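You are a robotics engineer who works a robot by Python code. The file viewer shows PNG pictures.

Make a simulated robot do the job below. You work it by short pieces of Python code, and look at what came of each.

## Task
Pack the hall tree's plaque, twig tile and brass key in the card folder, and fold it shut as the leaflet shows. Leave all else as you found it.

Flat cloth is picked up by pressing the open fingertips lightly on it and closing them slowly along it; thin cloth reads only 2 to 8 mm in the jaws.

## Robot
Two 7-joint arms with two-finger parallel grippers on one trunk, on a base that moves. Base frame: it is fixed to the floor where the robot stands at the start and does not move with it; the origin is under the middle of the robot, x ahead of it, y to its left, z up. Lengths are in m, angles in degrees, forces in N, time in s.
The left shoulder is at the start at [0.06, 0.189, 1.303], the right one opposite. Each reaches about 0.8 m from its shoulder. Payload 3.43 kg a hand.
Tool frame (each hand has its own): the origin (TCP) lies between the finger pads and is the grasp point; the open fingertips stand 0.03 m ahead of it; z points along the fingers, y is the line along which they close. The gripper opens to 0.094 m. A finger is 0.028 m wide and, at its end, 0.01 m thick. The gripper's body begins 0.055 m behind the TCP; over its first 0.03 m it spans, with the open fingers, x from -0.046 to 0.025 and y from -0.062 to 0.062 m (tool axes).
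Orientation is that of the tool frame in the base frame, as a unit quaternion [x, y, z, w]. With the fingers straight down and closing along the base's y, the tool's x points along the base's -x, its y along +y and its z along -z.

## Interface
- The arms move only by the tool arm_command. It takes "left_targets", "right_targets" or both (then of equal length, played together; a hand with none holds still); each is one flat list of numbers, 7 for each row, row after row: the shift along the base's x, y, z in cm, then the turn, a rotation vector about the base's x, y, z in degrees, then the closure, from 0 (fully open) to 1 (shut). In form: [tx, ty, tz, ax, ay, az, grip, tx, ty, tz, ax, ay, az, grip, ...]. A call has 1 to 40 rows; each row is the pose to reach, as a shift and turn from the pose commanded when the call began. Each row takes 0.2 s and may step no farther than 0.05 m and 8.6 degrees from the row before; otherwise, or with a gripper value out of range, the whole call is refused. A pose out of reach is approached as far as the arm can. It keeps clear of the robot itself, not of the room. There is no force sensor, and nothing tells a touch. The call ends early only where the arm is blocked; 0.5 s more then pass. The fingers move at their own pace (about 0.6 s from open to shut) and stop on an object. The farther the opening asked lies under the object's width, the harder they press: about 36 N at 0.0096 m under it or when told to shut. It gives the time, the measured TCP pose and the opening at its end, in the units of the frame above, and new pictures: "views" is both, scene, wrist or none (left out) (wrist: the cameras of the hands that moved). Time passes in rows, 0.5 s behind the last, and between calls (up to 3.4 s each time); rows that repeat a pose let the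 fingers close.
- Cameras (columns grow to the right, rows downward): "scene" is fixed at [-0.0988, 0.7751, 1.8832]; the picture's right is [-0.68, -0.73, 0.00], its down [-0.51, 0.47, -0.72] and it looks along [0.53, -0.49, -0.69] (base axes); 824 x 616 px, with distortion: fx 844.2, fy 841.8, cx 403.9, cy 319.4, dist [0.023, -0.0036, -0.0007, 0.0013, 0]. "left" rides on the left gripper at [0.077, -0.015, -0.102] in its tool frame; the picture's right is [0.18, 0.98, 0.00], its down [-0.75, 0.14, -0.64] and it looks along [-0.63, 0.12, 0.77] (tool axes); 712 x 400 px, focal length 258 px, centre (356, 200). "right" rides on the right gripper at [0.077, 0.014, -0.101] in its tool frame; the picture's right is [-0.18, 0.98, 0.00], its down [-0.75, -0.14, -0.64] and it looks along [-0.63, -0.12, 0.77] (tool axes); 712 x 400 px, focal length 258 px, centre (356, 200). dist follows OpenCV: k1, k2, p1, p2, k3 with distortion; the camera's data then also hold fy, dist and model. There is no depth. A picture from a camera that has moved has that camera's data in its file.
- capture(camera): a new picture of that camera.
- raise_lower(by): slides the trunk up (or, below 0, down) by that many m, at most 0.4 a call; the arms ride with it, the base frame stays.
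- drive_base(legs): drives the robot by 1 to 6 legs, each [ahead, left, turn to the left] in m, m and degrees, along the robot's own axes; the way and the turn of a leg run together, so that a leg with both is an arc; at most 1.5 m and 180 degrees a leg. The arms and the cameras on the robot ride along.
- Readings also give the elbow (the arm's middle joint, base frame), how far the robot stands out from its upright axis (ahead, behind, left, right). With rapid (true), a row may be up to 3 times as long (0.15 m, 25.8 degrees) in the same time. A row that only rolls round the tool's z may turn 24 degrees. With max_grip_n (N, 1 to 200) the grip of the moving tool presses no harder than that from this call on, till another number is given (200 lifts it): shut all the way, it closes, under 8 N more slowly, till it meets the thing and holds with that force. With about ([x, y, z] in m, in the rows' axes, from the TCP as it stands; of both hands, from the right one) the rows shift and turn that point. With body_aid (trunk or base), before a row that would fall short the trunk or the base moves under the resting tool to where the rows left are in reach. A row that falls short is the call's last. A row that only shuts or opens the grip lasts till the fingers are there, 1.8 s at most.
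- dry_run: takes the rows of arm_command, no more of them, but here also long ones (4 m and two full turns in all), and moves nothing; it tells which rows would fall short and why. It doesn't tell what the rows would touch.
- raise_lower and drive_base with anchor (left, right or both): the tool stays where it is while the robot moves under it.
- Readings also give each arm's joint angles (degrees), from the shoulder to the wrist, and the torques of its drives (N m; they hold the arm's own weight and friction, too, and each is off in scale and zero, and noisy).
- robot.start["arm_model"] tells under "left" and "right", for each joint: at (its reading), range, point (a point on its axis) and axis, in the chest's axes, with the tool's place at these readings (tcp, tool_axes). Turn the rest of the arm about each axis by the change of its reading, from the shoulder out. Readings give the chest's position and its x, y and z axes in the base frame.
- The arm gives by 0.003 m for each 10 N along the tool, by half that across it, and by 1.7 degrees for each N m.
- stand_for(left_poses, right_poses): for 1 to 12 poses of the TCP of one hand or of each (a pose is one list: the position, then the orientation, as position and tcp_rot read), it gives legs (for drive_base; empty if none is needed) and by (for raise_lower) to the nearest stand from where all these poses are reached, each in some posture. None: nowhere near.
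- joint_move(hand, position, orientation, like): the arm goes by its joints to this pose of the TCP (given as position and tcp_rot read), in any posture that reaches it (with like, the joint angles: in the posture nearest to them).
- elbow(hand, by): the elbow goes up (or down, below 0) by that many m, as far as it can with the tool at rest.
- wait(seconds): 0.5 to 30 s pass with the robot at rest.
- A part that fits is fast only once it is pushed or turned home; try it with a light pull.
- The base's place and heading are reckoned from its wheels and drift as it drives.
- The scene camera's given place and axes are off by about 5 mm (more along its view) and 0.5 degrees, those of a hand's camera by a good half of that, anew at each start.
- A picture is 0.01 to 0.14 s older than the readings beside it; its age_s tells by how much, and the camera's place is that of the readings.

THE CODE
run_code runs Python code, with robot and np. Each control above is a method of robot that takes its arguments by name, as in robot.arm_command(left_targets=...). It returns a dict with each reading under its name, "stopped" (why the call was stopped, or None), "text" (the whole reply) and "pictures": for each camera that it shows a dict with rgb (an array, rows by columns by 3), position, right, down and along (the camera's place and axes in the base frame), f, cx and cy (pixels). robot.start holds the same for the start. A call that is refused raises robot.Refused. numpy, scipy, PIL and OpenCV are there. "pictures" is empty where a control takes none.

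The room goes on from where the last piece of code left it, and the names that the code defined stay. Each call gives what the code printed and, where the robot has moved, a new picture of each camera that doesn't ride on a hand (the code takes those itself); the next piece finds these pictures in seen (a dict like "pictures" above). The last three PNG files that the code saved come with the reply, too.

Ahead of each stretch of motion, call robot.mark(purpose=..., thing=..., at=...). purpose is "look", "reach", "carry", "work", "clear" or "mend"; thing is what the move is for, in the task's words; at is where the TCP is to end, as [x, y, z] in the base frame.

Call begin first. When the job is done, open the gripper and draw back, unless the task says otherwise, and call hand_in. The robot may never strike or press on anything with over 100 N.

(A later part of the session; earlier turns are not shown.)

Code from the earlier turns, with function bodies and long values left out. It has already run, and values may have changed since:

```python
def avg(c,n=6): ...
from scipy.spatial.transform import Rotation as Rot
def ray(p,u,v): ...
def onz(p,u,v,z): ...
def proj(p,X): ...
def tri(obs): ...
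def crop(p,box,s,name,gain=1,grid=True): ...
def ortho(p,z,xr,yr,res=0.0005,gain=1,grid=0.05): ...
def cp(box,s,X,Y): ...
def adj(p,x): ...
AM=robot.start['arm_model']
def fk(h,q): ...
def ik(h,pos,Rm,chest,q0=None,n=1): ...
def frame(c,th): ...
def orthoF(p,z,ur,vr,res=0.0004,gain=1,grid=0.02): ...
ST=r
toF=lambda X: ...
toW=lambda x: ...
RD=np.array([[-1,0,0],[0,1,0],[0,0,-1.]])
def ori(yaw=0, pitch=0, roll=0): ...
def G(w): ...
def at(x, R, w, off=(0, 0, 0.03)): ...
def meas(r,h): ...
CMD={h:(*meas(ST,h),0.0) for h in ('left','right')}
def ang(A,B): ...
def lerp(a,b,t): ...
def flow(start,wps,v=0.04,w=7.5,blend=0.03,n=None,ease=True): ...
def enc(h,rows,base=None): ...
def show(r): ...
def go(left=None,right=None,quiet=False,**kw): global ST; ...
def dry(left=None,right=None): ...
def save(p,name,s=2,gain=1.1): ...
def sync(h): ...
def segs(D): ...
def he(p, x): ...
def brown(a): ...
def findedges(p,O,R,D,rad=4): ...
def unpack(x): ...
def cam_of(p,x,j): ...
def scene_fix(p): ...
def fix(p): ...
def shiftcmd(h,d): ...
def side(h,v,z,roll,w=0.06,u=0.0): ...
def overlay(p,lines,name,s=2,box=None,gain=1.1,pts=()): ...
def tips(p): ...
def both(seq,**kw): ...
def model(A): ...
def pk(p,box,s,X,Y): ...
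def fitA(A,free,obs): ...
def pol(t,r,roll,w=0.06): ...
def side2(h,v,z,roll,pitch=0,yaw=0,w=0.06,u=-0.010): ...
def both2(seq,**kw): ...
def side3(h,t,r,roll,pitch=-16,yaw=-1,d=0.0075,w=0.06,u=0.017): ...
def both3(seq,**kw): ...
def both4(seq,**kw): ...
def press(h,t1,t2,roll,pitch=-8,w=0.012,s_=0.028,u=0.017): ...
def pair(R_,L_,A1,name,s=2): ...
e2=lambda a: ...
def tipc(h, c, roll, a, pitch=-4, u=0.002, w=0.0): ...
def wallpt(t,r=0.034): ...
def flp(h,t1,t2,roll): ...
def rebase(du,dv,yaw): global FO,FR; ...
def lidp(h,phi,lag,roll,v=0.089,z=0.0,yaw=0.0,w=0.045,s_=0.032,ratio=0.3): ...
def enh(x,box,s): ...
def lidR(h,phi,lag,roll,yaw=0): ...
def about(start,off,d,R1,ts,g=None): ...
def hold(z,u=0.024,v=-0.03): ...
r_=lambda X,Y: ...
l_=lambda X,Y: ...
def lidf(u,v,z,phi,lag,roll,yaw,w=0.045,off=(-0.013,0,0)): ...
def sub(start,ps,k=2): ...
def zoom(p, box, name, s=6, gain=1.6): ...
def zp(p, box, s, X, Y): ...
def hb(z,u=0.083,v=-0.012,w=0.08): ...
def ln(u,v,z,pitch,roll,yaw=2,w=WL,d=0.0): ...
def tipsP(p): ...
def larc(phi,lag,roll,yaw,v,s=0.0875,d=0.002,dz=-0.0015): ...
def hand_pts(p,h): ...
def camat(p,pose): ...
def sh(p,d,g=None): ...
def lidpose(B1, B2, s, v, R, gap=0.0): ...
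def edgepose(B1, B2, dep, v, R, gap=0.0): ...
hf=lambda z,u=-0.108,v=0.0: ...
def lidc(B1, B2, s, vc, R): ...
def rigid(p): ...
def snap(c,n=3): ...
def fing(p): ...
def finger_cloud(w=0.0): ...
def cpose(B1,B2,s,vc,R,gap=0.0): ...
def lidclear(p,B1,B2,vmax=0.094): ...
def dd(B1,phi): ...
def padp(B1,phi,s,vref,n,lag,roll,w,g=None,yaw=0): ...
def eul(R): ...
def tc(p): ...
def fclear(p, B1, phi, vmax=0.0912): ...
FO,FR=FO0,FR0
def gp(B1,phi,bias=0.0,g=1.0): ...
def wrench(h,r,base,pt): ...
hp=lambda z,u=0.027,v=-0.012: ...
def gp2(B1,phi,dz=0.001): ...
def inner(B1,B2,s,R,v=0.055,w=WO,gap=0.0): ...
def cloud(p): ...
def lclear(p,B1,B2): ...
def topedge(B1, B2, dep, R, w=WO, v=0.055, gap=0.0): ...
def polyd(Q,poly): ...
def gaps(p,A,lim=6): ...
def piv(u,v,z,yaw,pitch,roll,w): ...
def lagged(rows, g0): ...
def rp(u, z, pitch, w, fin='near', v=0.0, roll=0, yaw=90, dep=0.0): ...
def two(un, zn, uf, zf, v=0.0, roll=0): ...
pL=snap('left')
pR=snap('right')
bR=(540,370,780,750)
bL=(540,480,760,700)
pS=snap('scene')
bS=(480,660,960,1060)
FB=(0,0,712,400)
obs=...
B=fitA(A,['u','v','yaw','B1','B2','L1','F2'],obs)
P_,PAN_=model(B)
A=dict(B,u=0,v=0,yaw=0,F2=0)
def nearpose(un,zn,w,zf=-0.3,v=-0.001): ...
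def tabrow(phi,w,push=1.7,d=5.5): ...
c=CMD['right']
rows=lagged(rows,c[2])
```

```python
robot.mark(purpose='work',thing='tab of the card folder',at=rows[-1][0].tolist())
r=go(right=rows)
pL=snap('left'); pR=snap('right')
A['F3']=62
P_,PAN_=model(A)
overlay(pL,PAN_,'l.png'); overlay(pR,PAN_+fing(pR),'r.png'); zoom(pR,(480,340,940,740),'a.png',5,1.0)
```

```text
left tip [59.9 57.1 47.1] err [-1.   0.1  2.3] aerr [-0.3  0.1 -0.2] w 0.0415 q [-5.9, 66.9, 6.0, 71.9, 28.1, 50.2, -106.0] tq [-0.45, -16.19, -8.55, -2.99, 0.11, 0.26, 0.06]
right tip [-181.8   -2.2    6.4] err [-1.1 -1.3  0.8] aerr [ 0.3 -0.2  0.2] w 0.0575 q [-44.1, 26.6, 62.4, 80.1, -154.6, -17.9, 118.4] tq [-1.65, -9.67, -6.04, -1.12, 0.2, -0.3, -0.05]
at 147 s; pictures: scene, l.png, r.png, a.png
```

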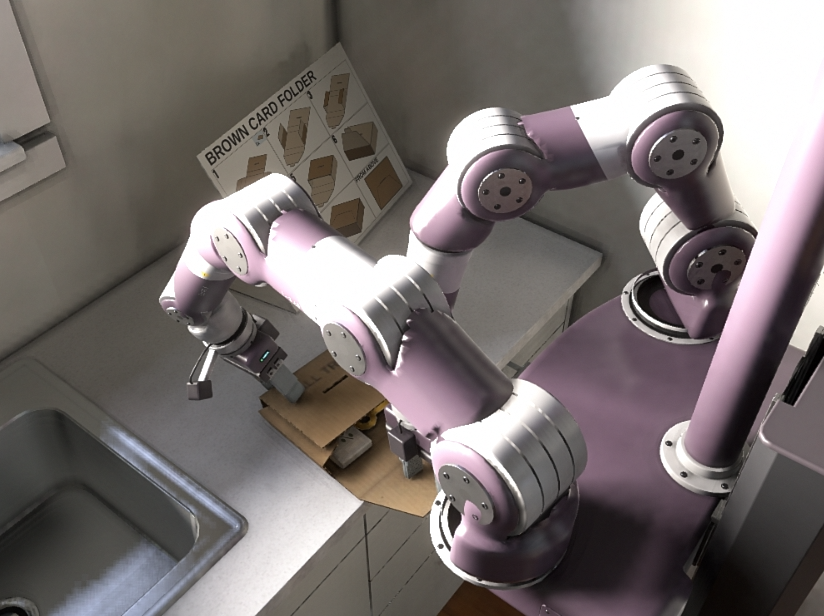

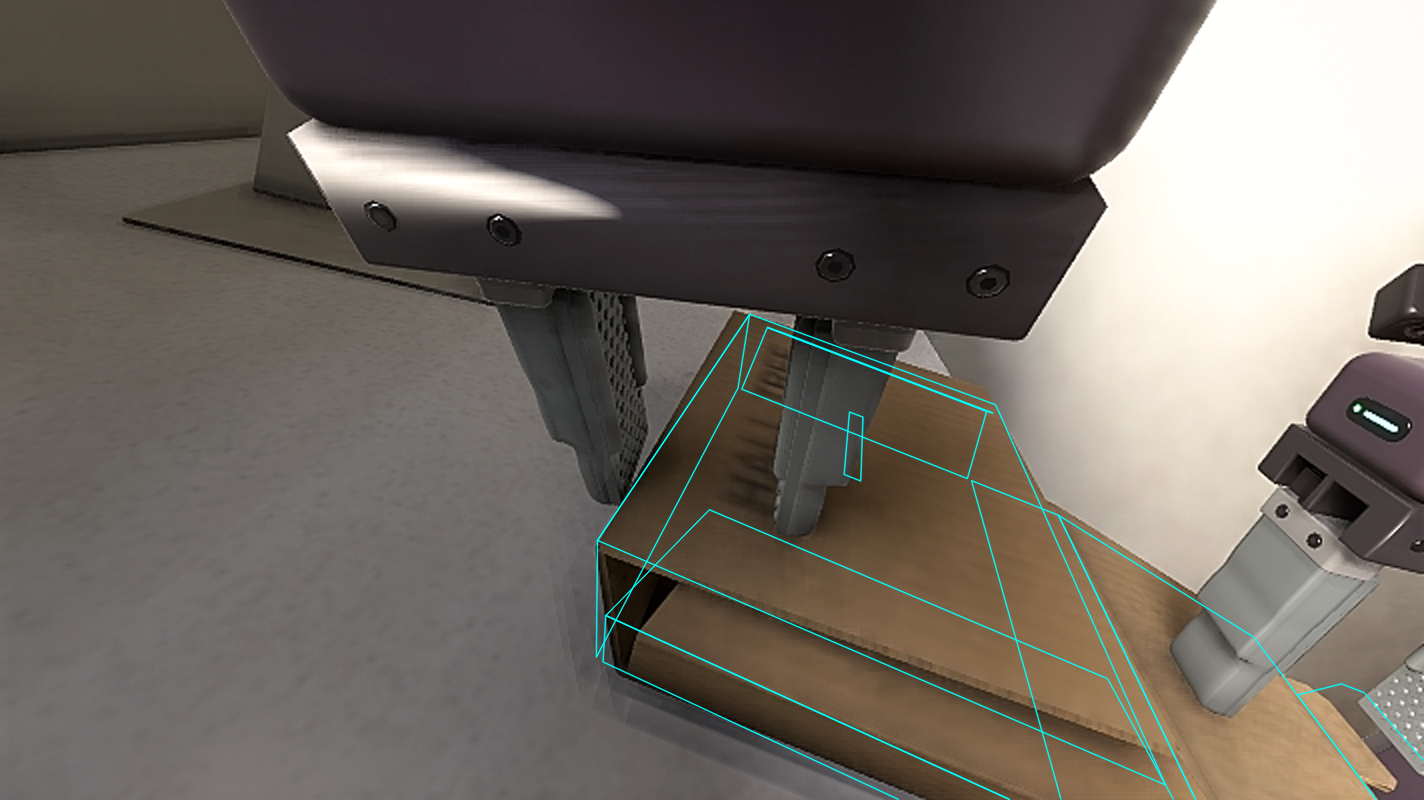

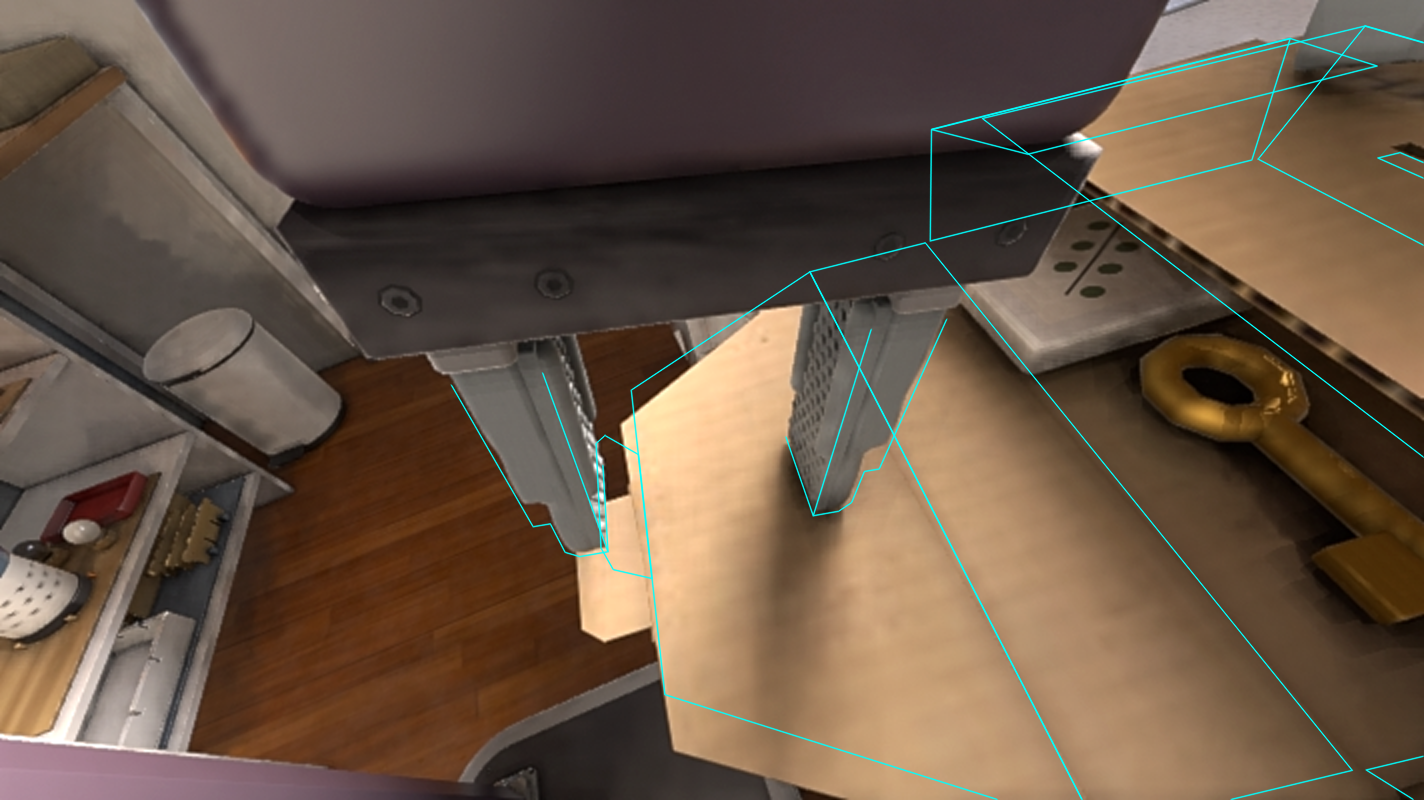

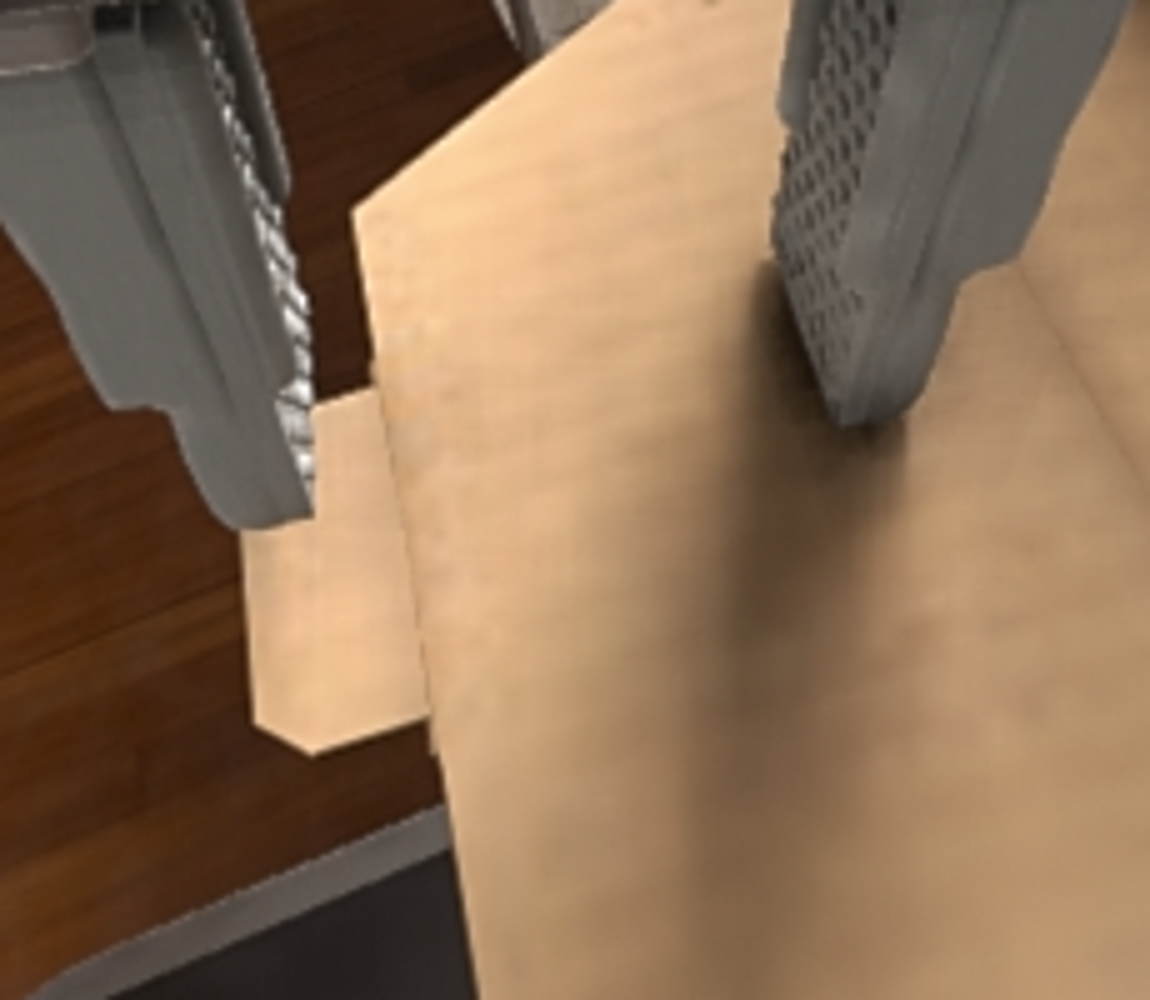

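```python
print(ST['text'])
pS=snap('scene'); zoom(pS,bS,'c.png',5,1.4)
bL=(540,480,760,700); zoom(pL,bL,'b.png',8,2.2)
bL2=(900,340,1424,800); zoom(pL,bL2,'a.png',5,1.3)
```

```text
time: 146.4
left_position: [0.6118, 0.3663, 0.9872]
left_tcp_rot: [0.642, 0.738, -0.199, 0.06]
left_width: 0.0415
left_joint angles: [-5.9, 66.9, 6.0, 71.9, 28.1, 50.2, -106.0]
left_joint torques: [-0.45, -16.19, -8.55, -2.99, 0.11, 0.26, 0.06]
left_elbow: [0.4637, 0.4304, 1.3736]
right_position: [0.3698, 0.296, 0.9487]
right_tcp_rot: [0.706, -0.704, -0.059, 0.055]
right_width: 0.0575
right_joint angles: [-44.1, 26.6, 62.4, 80.1, -154.6, -17.9, 118.4]
right_joint torques: [-1.65, -9.67, -6.04, -1.12, 0.2, -0.3, -0.05]
right_elbow: [0.3531, 0.2267, 1.4146]
right joints allow a turn about the tool's z of: [280.0, -120.0]
trunk travel left (down, up): [-0.877, 0.113]
robot x, y, heading: [0.1236, 0.2196, 8.9]
stands out: [0.603, 0.256, 0.261, 0.281]
chest position: [0.1253, 0.22, 1.3006]
chest axes: [[0.9876, 0.1571, -0.0014], [-0.1571, 0.9876, -0.0001], [0.0013, 0.0003, 1.0]]
at 147 s; pictures: c.png, b.png, a.png
```

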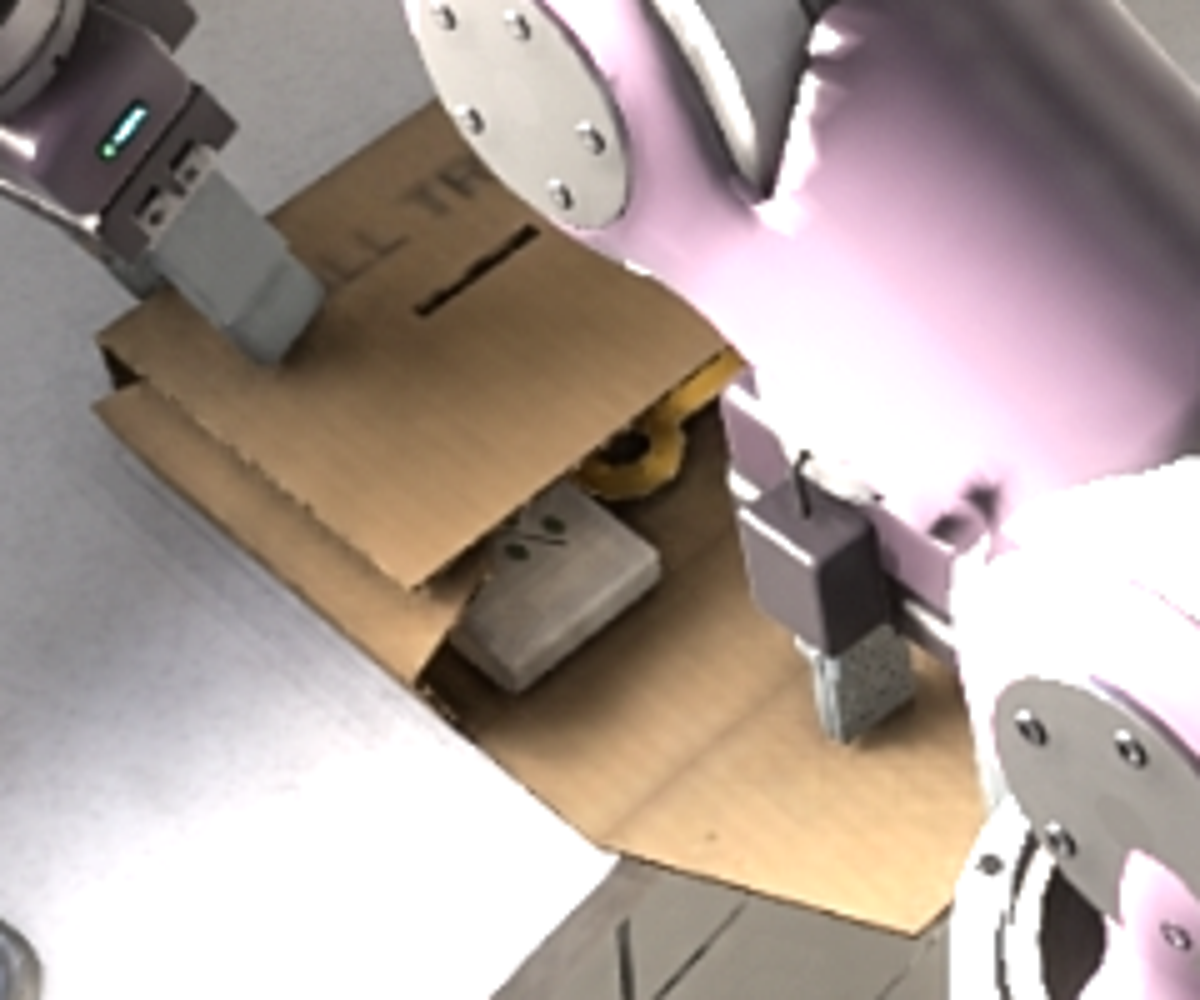

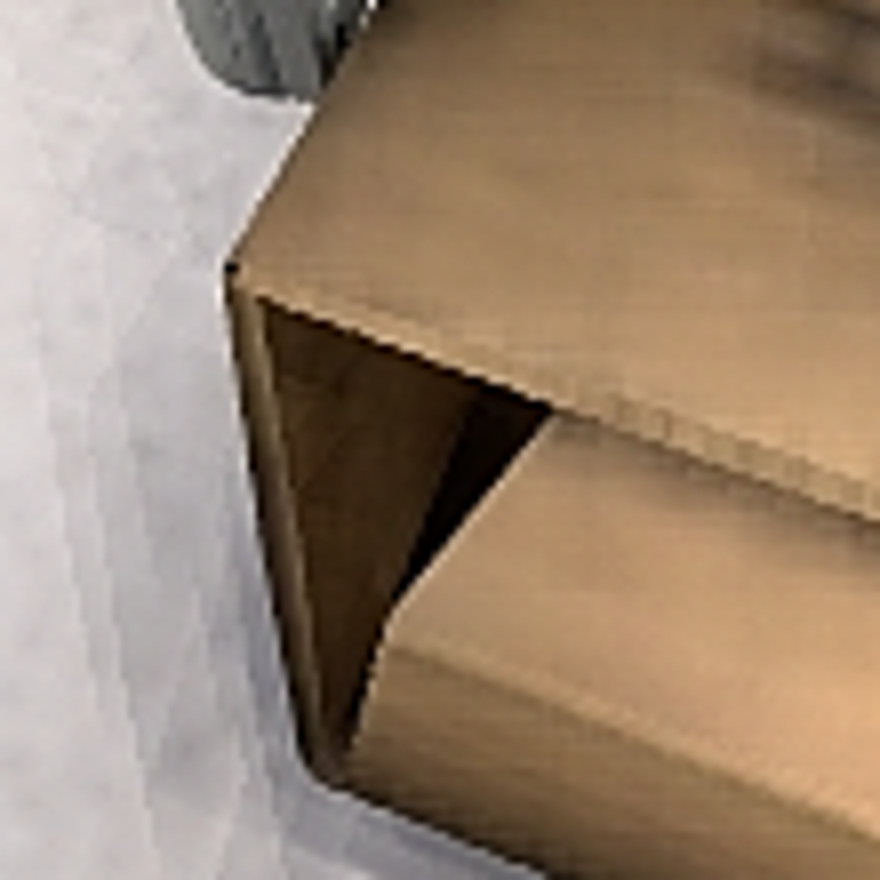

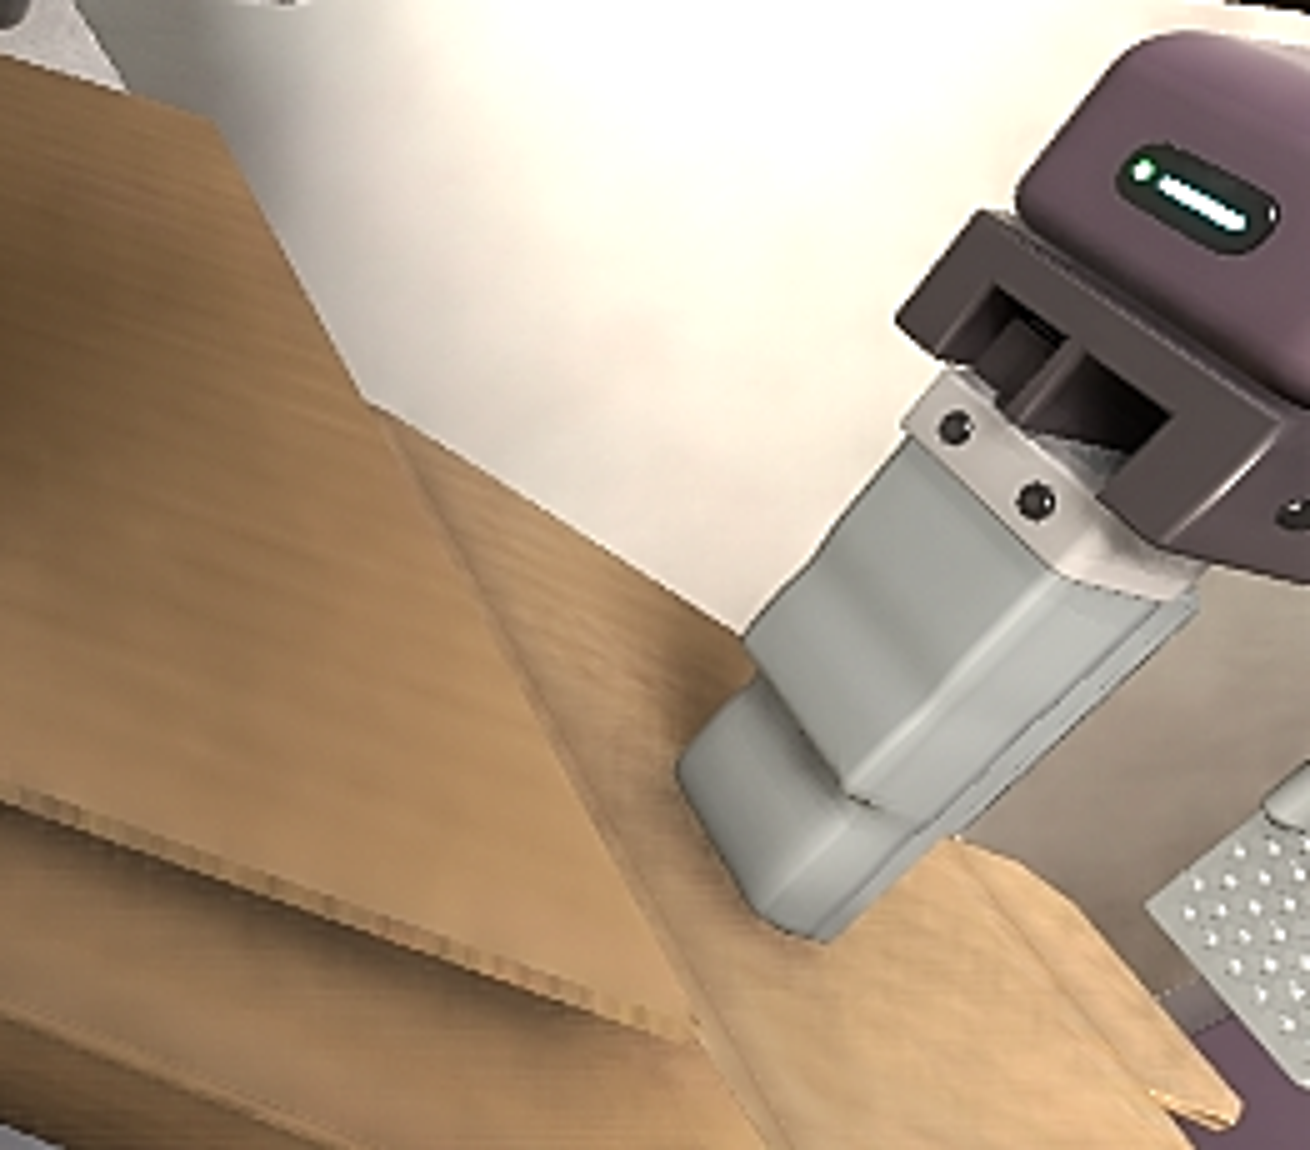

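```python
bR=(480,340,940,740)
obs=[('F2l',zp(pR,bR,5,353,210)),('F2r',pk(pR,FB,2,674,750)),('T2r',zp(pR,bR,5,255,722)),('T1r',zp(pR,bR,5,313,755)),
('B0l',zp(pL,bL,8,325,775)),('B1l',zp(pL,bL,8,240,280)),('L1b',zp(pL,bL,8,390,630)),('B2r',zp(pL,bL2,5,216,120)),('B2l',zp(pL,bL2,5,700,1030)),
('F1l',zp(pS,bS,5,600,847)),('F2l',zp(pS,bS,5,916,934)),('B2l',zp(pS,bS,5,413,590)),('B1l',zp(pS,bS,5,99,341)),('L1b',zp(pS,bS,5,93,408)),('L1f',zp(pS,bS,5,414,684))]
A['F3']=0
B=fitA(A,['u','v','yaw','B1','B2','L1','F2','F3'],obs)
B2=fitA(A,['u','v','yaw','B1','B2','L1','F2','F3','ry','z'],obs)
P_,PAN_=model(B)
print({k:(P_[k]*1000).round(1) for k in['T2l','T2r','T0l','T0r','S0l','S1l','B2l']})
overlay(pL,PAN_,'l.png'); overlay(pR,PAN_+fing(pR),'r.png')
print(tipsP((*meas(ST,'right'),CMD['right'][2])).round(1))
```

```text
{'u': -3.0, 'v': -2.1, 'yaw': 2.8, 'B1': 73.1, 'B2': 103.3, 'L1': 70.6, 'F2': -2.2, 'F3': 3.0} res [-0.5  0.5  0.8 -1.3 -0.9 -0.4  2.8 -1.2  1.7  0.9  0.  -1.1  1.   0.1
  0.3  0.6 -0.1 -0.7 -1.6  0.5 -0.7  2.  -0.5 -0.5 -0.3 -0.7  0.  -0.8
 -0.1 -0.4]
{'u': -2.9, 'v': -1.9, 'yaw': 2.8, 'B1': 72.8, 'B2': 103.6, 'L1': 70.4, 'F2': -1.5, 'F3': 3.0, 'ry': -0.3, 'z': -0.7} res [-0.5  0.6  0.5 -1.3 -0.9 -0.4  2.7 -1.2  1.7  1.1  0.1 -0.6  0.6  0.
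  0.4  0.7 -0.3 -1.  -1.6  0.6 -0.7  1.9 -0.5 -0.4 -0.6 -0.9 -0.1 -0.9
 -0.1 -0.2]
{'T2l': array([-223.6,    4.1,   -3.8]), 'T2r': array([-221.9,  -29.8,   -3.8]), 'T0l': array([-204.8,    9.4,   -4.1]), 'T0r': array([-202.8,  -33.2,   -4.1]), 'S0l': array([20.2, 22.3, 46.8]), 'S1l': array([14.2, 22. , 47.2]), 'B2l': array([-59.7,  86.4,  51.6])}
[[-153.5   11.9    1.8]
 [-146.1   12.     0.6]
 [-210.3   11.7   11.1]
 [-217.7   11.7   12.3]
 [-153.4  -16.1    1.7]
 [-146.   -16.     0.5]
 [-210.2  -16.3   10.9]
 [-217.6  -16.3   12.1]]
at 147 s; pictures: l.png, r.png
```

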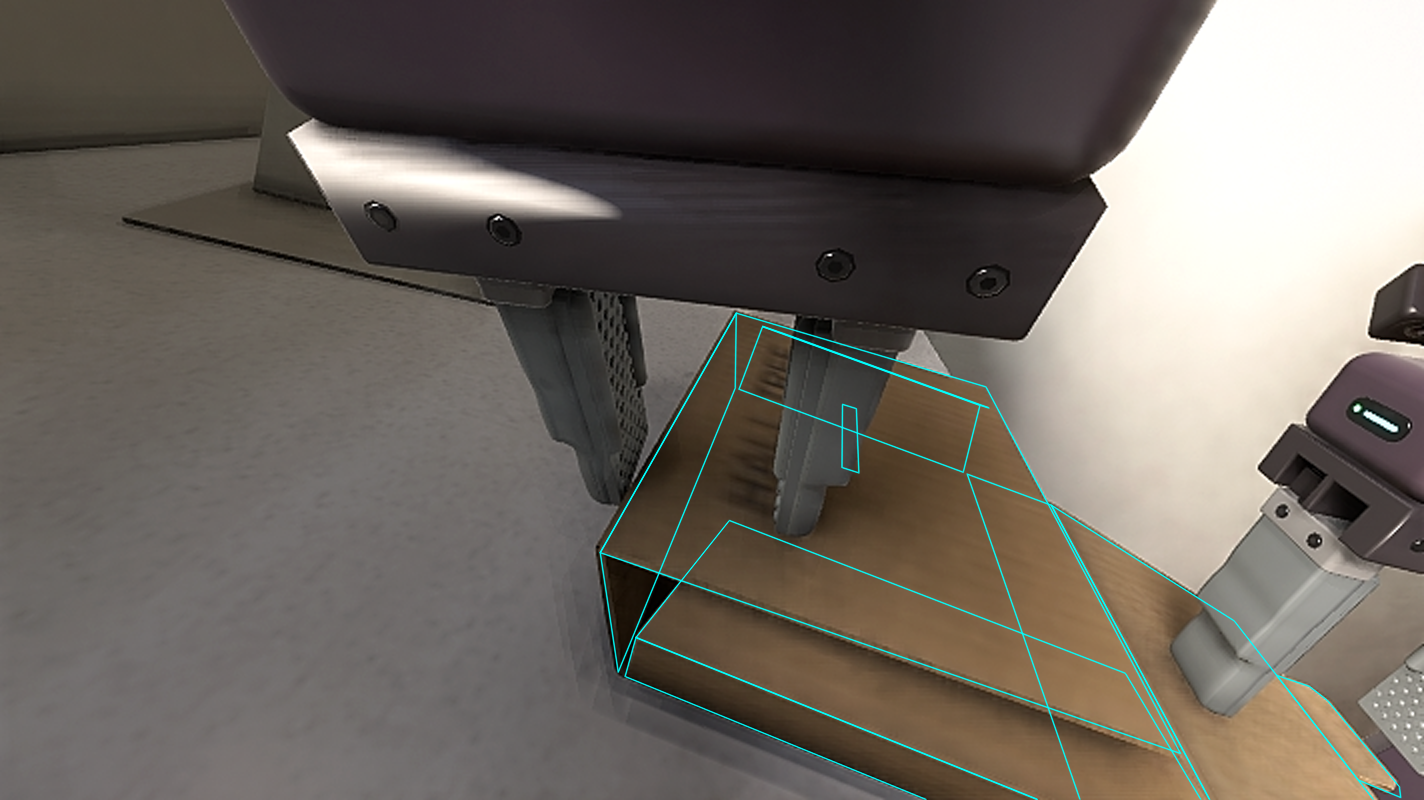

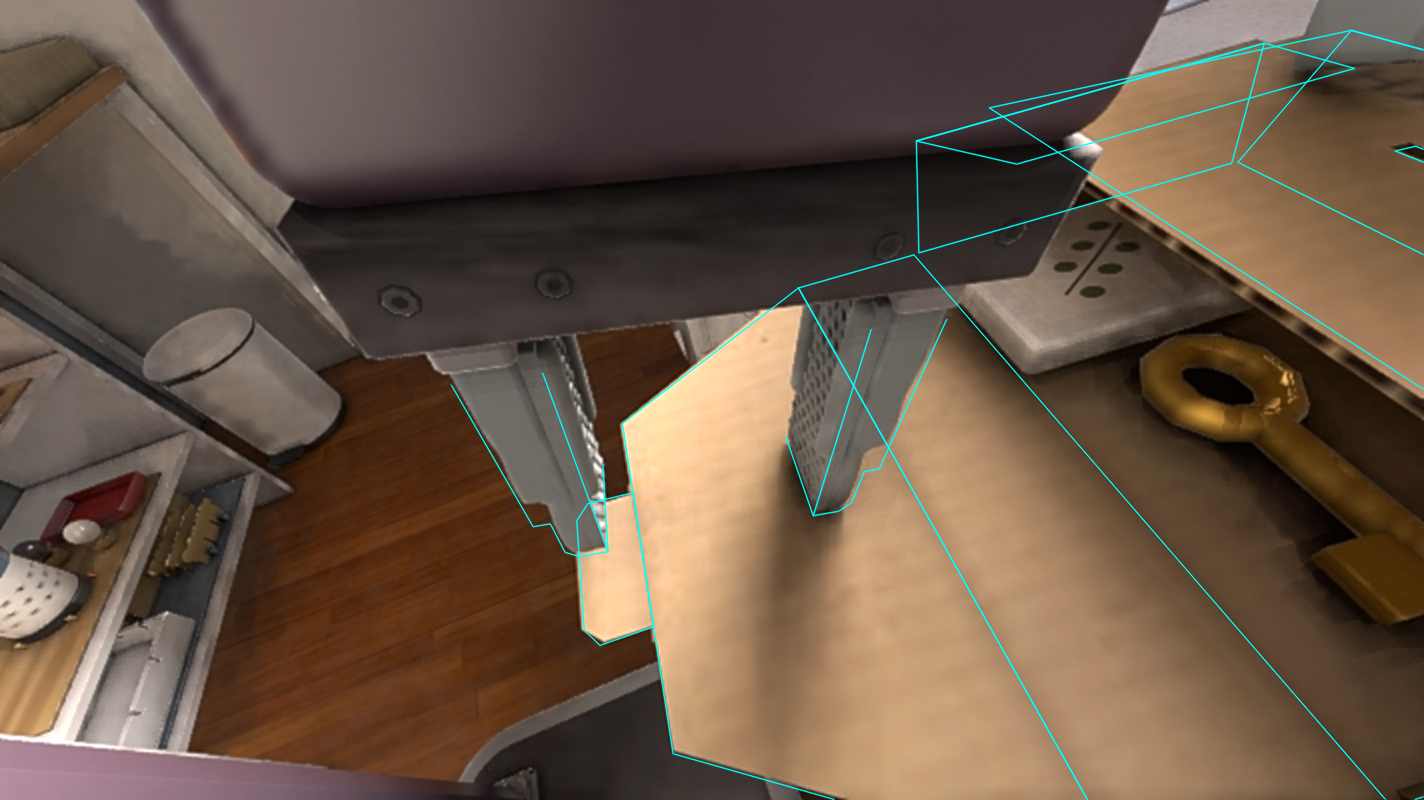

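```python
pL=snap('left',5)
zoom(pL,(860,300,1100,500),'a.png',10,1.6)
overlay(pL,PAN_,'b.png',10,(712-550,400-250,712-430,400-150),1.6)
for h in('right',):
    q=ST[h+'_joint angles']; cp,cR=np.array(ST['chest position']),np.array(ST['chest axes']).T
    _,_,PP,AA=fk(h,q); print([toF(cp+cR@x).round(3) for x in PP]); print([(FR.T@cR@x).round(2) for x in AA]); print(AM[h]['range'])
```

```text
[array([-0.334, -0.258,  0.288]), array([-0.334, -0.258,  0.388]), array([-0.291, -0.201,  0.53 ]), array([-0.196, -0.074,  0.498]), array([-0.165, -0.033,  0.42 ]), array([-0.145, -0.005,  0.239]), array([-0.156, -0.005,  0.17 ])]
[array([-0.,  0., -1.]), array([-0.8,  0.6,  0. ]), array([-0.8,  0.6,  0. ]), array([-0.8,  0.6,  0. ]), array([ 0.11,  0.15, -0.98]), array([ 0.47, -0.88, -0.08]), array([-0.16,  0.01, -0.99])]
[[-129.0, 129.0], [-18.0, 155.0], [-26.0, 95.0], [2.0, 147.0], [-164.0, 164.0], [-115.0, 55.0], [-172.0, 172.0]]
at 147 s; pictures: a.png, b.png
```

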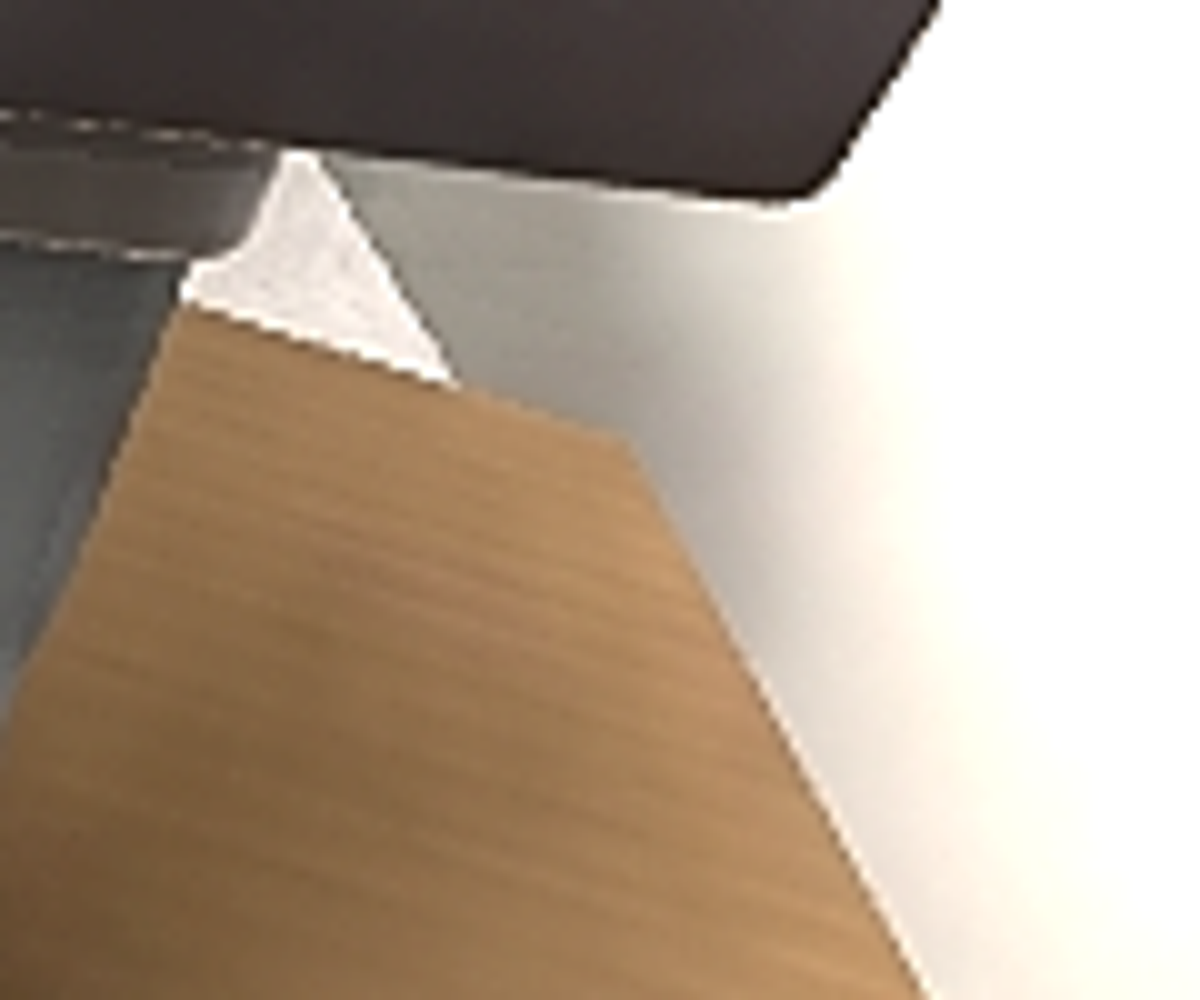

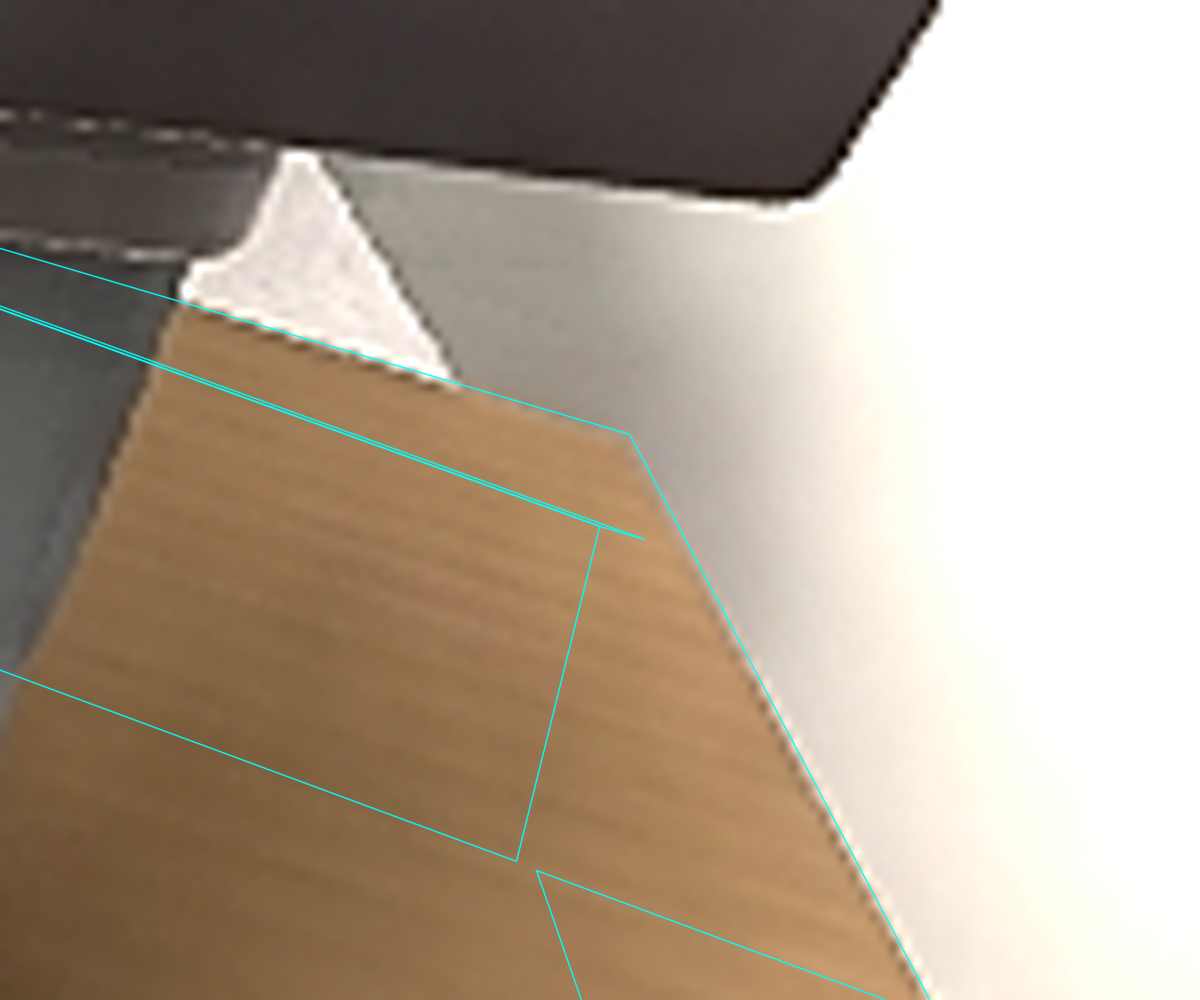

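```python
rebase(B['u'],B['v'],B['yaw'])
A=dict(B,u=0,v=0,yaw=0,F2=0,F3=0)
def ori2(p,r): return FR@Rot.from_euler('y',-p,degrees=True).as_matrix()@Rot.from_euler('x',r,degrees=True).as_matrix()@Rot.from_euler('z',90,degrees=True).as_matrix()@RD
def r2(u,z,p,w,r=30,v=-5,fin='near'):
    # mm; lowest corner of the near (or far) pad's tip edge at (u,v,z)
    x=0.0135*np.clip(r/8,-1,1)
    return at((u/1000,(v)/1000,z/1000),ori2(p,r),w/1000,off=(x,(w/2000 if fin=='near' else -w/2000),0.03))
def jpath(h,rows,q=None,st=None):
    st=st or ST; q=np.array(q if q is not None else st[h+'_joint angles'],float); ch_=(np.array(st['chest position']),np.array(st['chest axes']).T)
    for p in rows:
        e,q=ik(h,p[0],p[1],ch_,q)[0]; print(tc(p),round(e,2),q.round(0))
c=CMD['right']; print(tipsP(c).round(1))
wa=r2(-221,12,-6,57.6,r=18); wb=r2(-230,8,7,62); wc=r2(-229,-8,9,62); wd=r2(-215,-8,9,62)
rows=flow(c,[wa,wb,wc],v=0.012,w=5,blend=0.006)
for p in rows: print(gaps(p,A,6))
jpath('right',rows+[wd,r2(-197,14,-15,50),r2(-181,6,-8,34)])
dry(right=rows+[wd,r2(-197,14,-15,50),r2(-181,6,-8,34)])
```

```text
[[-148.5   22.4    0.9]
 [-141.1   22.    -0.3]
 [-205.2   25.2   10.4]
 [-212.6   25.5   11.6]
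 [-149.8   -5.6    0.9]
 [-142.5   -5.9   -0.3]
 [-206.6   -2.8   10.4]
 [-214.    -2.4   11.6]]
{'F2-': 0.2, 'zmin': 0.2}
{'F2-': 1.3, 'zmin': 1.3}
{'F2-': 2.5, 'zmin': 2.5}
{'F2-': 4.0, 'zmin': 4.0}
{'F2-': 6.0, 'zmin': 6.0}
{'zmin': 8.3}
{'zmin': 9.4}
{'zmin': 7.7}
{'zmin': 1.9}
{'F2-': 4.5, 'zmin': -5.8}
{'F2-': 1.7, 'zmin': -9.1}
[-179.2    9.6    6.4] 0.0 [ -44.   25.   66.   79. -150.  -17.  114.]
[-182.6    9.1    7.9] 0.0 [ -43.   17.   77.   74. -140.  -16.  103.]
[-185.9    8.7    9.7] 0.0 [ -41.    8.   89.   69. -132.  -17.   93.]
[-189.2    8.2   11.5] 0.0 [ -40.    3.   94.   69. -115.  -16.   75.]
[-192.1    7.8   13.1] 0.0 [-39.   2.  94.  74. -89. -16.  47.]
[-194.4    7.5   14.5] 0.0 [-39.   1.  94.  78. -64. -18.  21.]
[-196.3    7.3   15.8] 0.0 [-40.   1.  94.  82. -46. -23.   2.]
[-198.3    7.    16.8] 0.0 [-41.   2.  94.  85. -34. -29. -11.]
[-199.8    6.7   13.6] 0.0 [-42.   5.  94.  87. -25. -36. -20.]
[-199.6    6.7    6.5] 0.0 [-42.   7.  94.  86. -23. -37. -22.]
[-199.4    6.7    3.5] 0.0 [-43.   8.  94.  85. -21. -38. -23.]
[-185.4    6.7    3.5] 0.0 [-39.  10.  93.  84. -25. -37. -23.]
[-171.1    6.7   14. ] 0.0 [-23.  33.  58.  93. -78. -34.  20.]
[-163.2    6.7   10.3] 0.0 [-25.  27.  67.  90. -66. -32.   9.]
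right hand would fall short: row 9, 10, 11 (row 9: the arm would meet the robot's body; short by 0.004 m and 3.0 degrees; another posture of the arm reaches the last pose; with body_aid the robot looks for a place from which the rows are in reach)
at 147 s; pictures: scene
```

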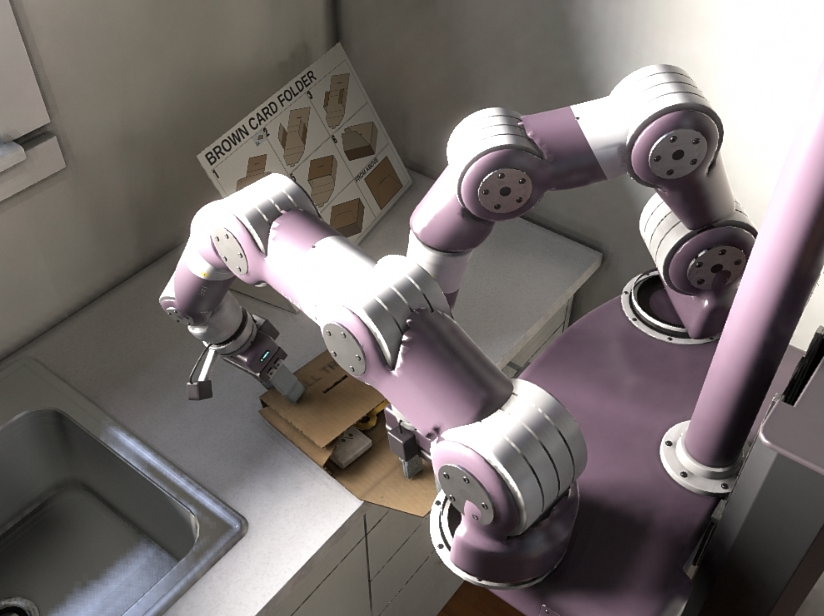

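```python
for r_,p_,w_ in[(15,5,86),(20,5,86),(25,5,86),(30,5,86),(20,7,76),(25,7,76)]:
    wa=r2(-221,12,-5,70,r=r_*0.7); wb=r2(-229,6,p_-2,w_,r=r_); wc=r2(-228,-7.5,p_,w_,r=r_); wd=r2(-215,-7.5,p_,w_,r=r_)
    rows=flow(c,[wa,wb,wc],v=0.012,w=5,blend=0.006)
    print(r_,p_,w_,end=' '); dry(right=rows+[wd,r2(-197,14,-11,w_-18,r=r_),r2(-181,6,-6,w_-34,r=r_)])
    jpath('right',[wa,wb,wc,wd])
```

```text
15 5 86 every row is in reach
[-185.9    8.3   11.4] 0.0 [ -43.    4.   93.   68. -135.  -15.   96.]
[-186.2    8.    11.7] 0.0 [-46.   1.  94.  76. -58.  -8.  21.]
[-185.5    8.    -0.3] 0.0 [-47.   4.  94.  75. -32.  -9.  -5.]
[-172.5    8.    -0.3] 0.0 [-45.   7.  90.  75. -35. -10.  -4.]
20 5 86 every row is in reach
[-185.8    8.1   12.2] 0.0 [ -41.    3.   94.   69. -117.  -15.   77.]
[-186.3    7.7   12.9] 0.0 [-43.   1.  94.  79. -45. -15.   4.]
[-185.6    7.7    0.8] 0.0 [-44.   5.  94.  78. -31. -17.  -9.]
[-172.6    7.7    0.8] 0.0 [-41.   7.  91.  78. -35. -17.  -8.]
25 5 86 every row is in reach
[-185.8    7.9   13. ] 0.0 [-39.   3.  94.  72. -99. -16.  56.]
[-186.4    7.2   13.9] 0.0 [-39.   2.  94.  81. -42. -23.  -3.]
[-185.7    7.2    1.9] 0.0 [-40.   6.  94.  80. -33. -25. -12.]
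[-172.7    7.2    1.9] 0.0 [-38.   8.  92.  79. -36. -25. -11.]
30 5 86 every row is in reach
[-185.7    7.6   13.8] 0.0 [-36.   3.  94.  74. -85. -19.  40.]
[-186.4    6.7   15. ] 0.0 [-35.   4.  94.  83. -42. -31.  -7.]
[-185.8    6.7    3. ] 0.0 [-36.   8.  94.  81. -35. -33. -14.]
[-172.8    6.7    3. ] 0.0 [-34.  10.  92.  80. -39. -32. -13.]
20 7 76 every row is in reach
[-185.8    8.1   12.2] 0.0 [ -41.    3.   94.   69. -117.  -15.   77.]
[-191.5    7.7   13.9] 0.0 [-45.   0.  94.  81. -31. -16.  -8.]
[-190.8    7.7    1.7] 0.0 [-47.   4.  94.  80. -20. -19. -18.]
[-177.8    7.7    1.7] 0.0 [-44.   6.  92.  79. -24. -19. -17.]
25 7 76 every row is in reach
[-185.8    7.9   13. ] 0.0 [-39.   3.  94.  72. -99. -16.  56.]
[-191.6    7.2   15. ] 0.0 [-42.   2.  94.  84. -32. -25. -11.]
[-191.     7.2    2.8] 0.0 [-43.   6.  94.  82. -25. -27. -18.]
[-178.     7.2    2.8] 0.0 [-40.   7.  92.  81. -28. -26. -17.]
at 147 s; pictures: scene
```

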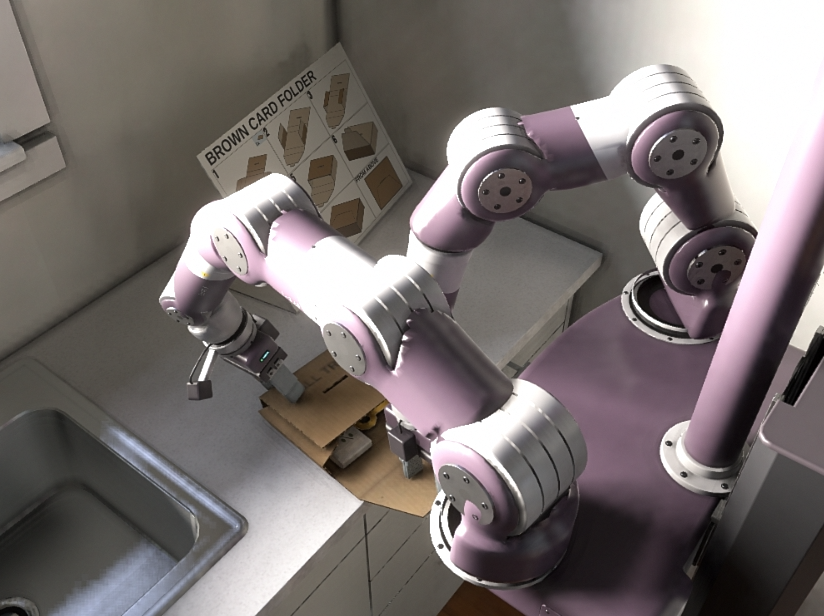

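```python
r_,p_,w_=25,7,76
w0=sh(c,(-0.002,0,0.005))
wa=r2(-222,14,-5,68,r=r_*0.75); wb=r2(-229,7,p_-2,w_,r=r_); wc=r2(-227.5,-7.5,p_,w_,r=r_)
rows=flow(c,[w0,wa,wb,wc],v=0.012,w=5,blend=0.005)
# keep each change of the opening at 0 or >=3.5 mm
def quant(rows,g0,gs=0.0036/0.094):
    out=[];g=g0;gf=rows[-1][2]
    for p in rows:
        if abs(p[2]-g)>=gs and (abs(gf-p[2])>=gs or abs(gf-p[2])<1e-9): g=p[2]
        elif abs(p[2]-g)>=gs: g=gf
        out.append((p[0],p[1],g))
    return out
rows=quant(rows,c[2]); print([round(94*(1-p[2]),1) for p in rows]); print([gaps(p,A,4) for p in rows])
robot.mark(purpose='mend',thing='tab of the card folder',at=wc[0].tolist())
r=go(right=rows)
pL=snap('left'); pR=snap('right')
P_,PAN_=model(A)
overlay(pL,PAN_,'l.png'); overlay(pR,PAN_+fing(pR),'r.png'); zoom(pR,(400,340,940,740),'a.png',5,1.0)
```

```text
[57.6, 57.6, np.float64(62.7), np.float64(62.7), np.float64(67.5), np.float64(67.5), np.float64(76.0), np.float64(76.0), np.float64(76.0), np.float64(76.0)]
[{'F2-': 3.8, 'zmin': 3.8}, {'zmin': 5.2}, {'zmin': 5.5}, {'zmin': 6.3}, {'zmin': 7.3}, {'zmin': 9.2}, {'zmin': 9.0}, {'zmin': 3.1}, {'zmin': -5.0}, {'F2-': 1.8, 'zmin': -8.4}]
left tip [67.5 56.2 47.2] err [0.7 0.3 2.4] aerr [-0.2  0.1 -0.2] w 0.0413 q [-6.0, 67.5, 5.3, 72.1, 28.1, 50.0, -106.1] tq [-0.36, -15.91, -8.34, -2.2, 0.26, 0.47, 0.07]
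right tip [-189.9    7.6    2.3] err [ 0.6  0.3 -0.5] aerr [ 0.1  0.2 -0.2] w 0.0766 q [-42.8, 4.7, 95.5, 81.1, -25.2, -27.3, -17.2] tq [-1.34, -6.92, -5.57, -0.8, 0.25, -0.64, -0.09]
at 149 s; pictures: scene, l.png, r.png, a.png
```

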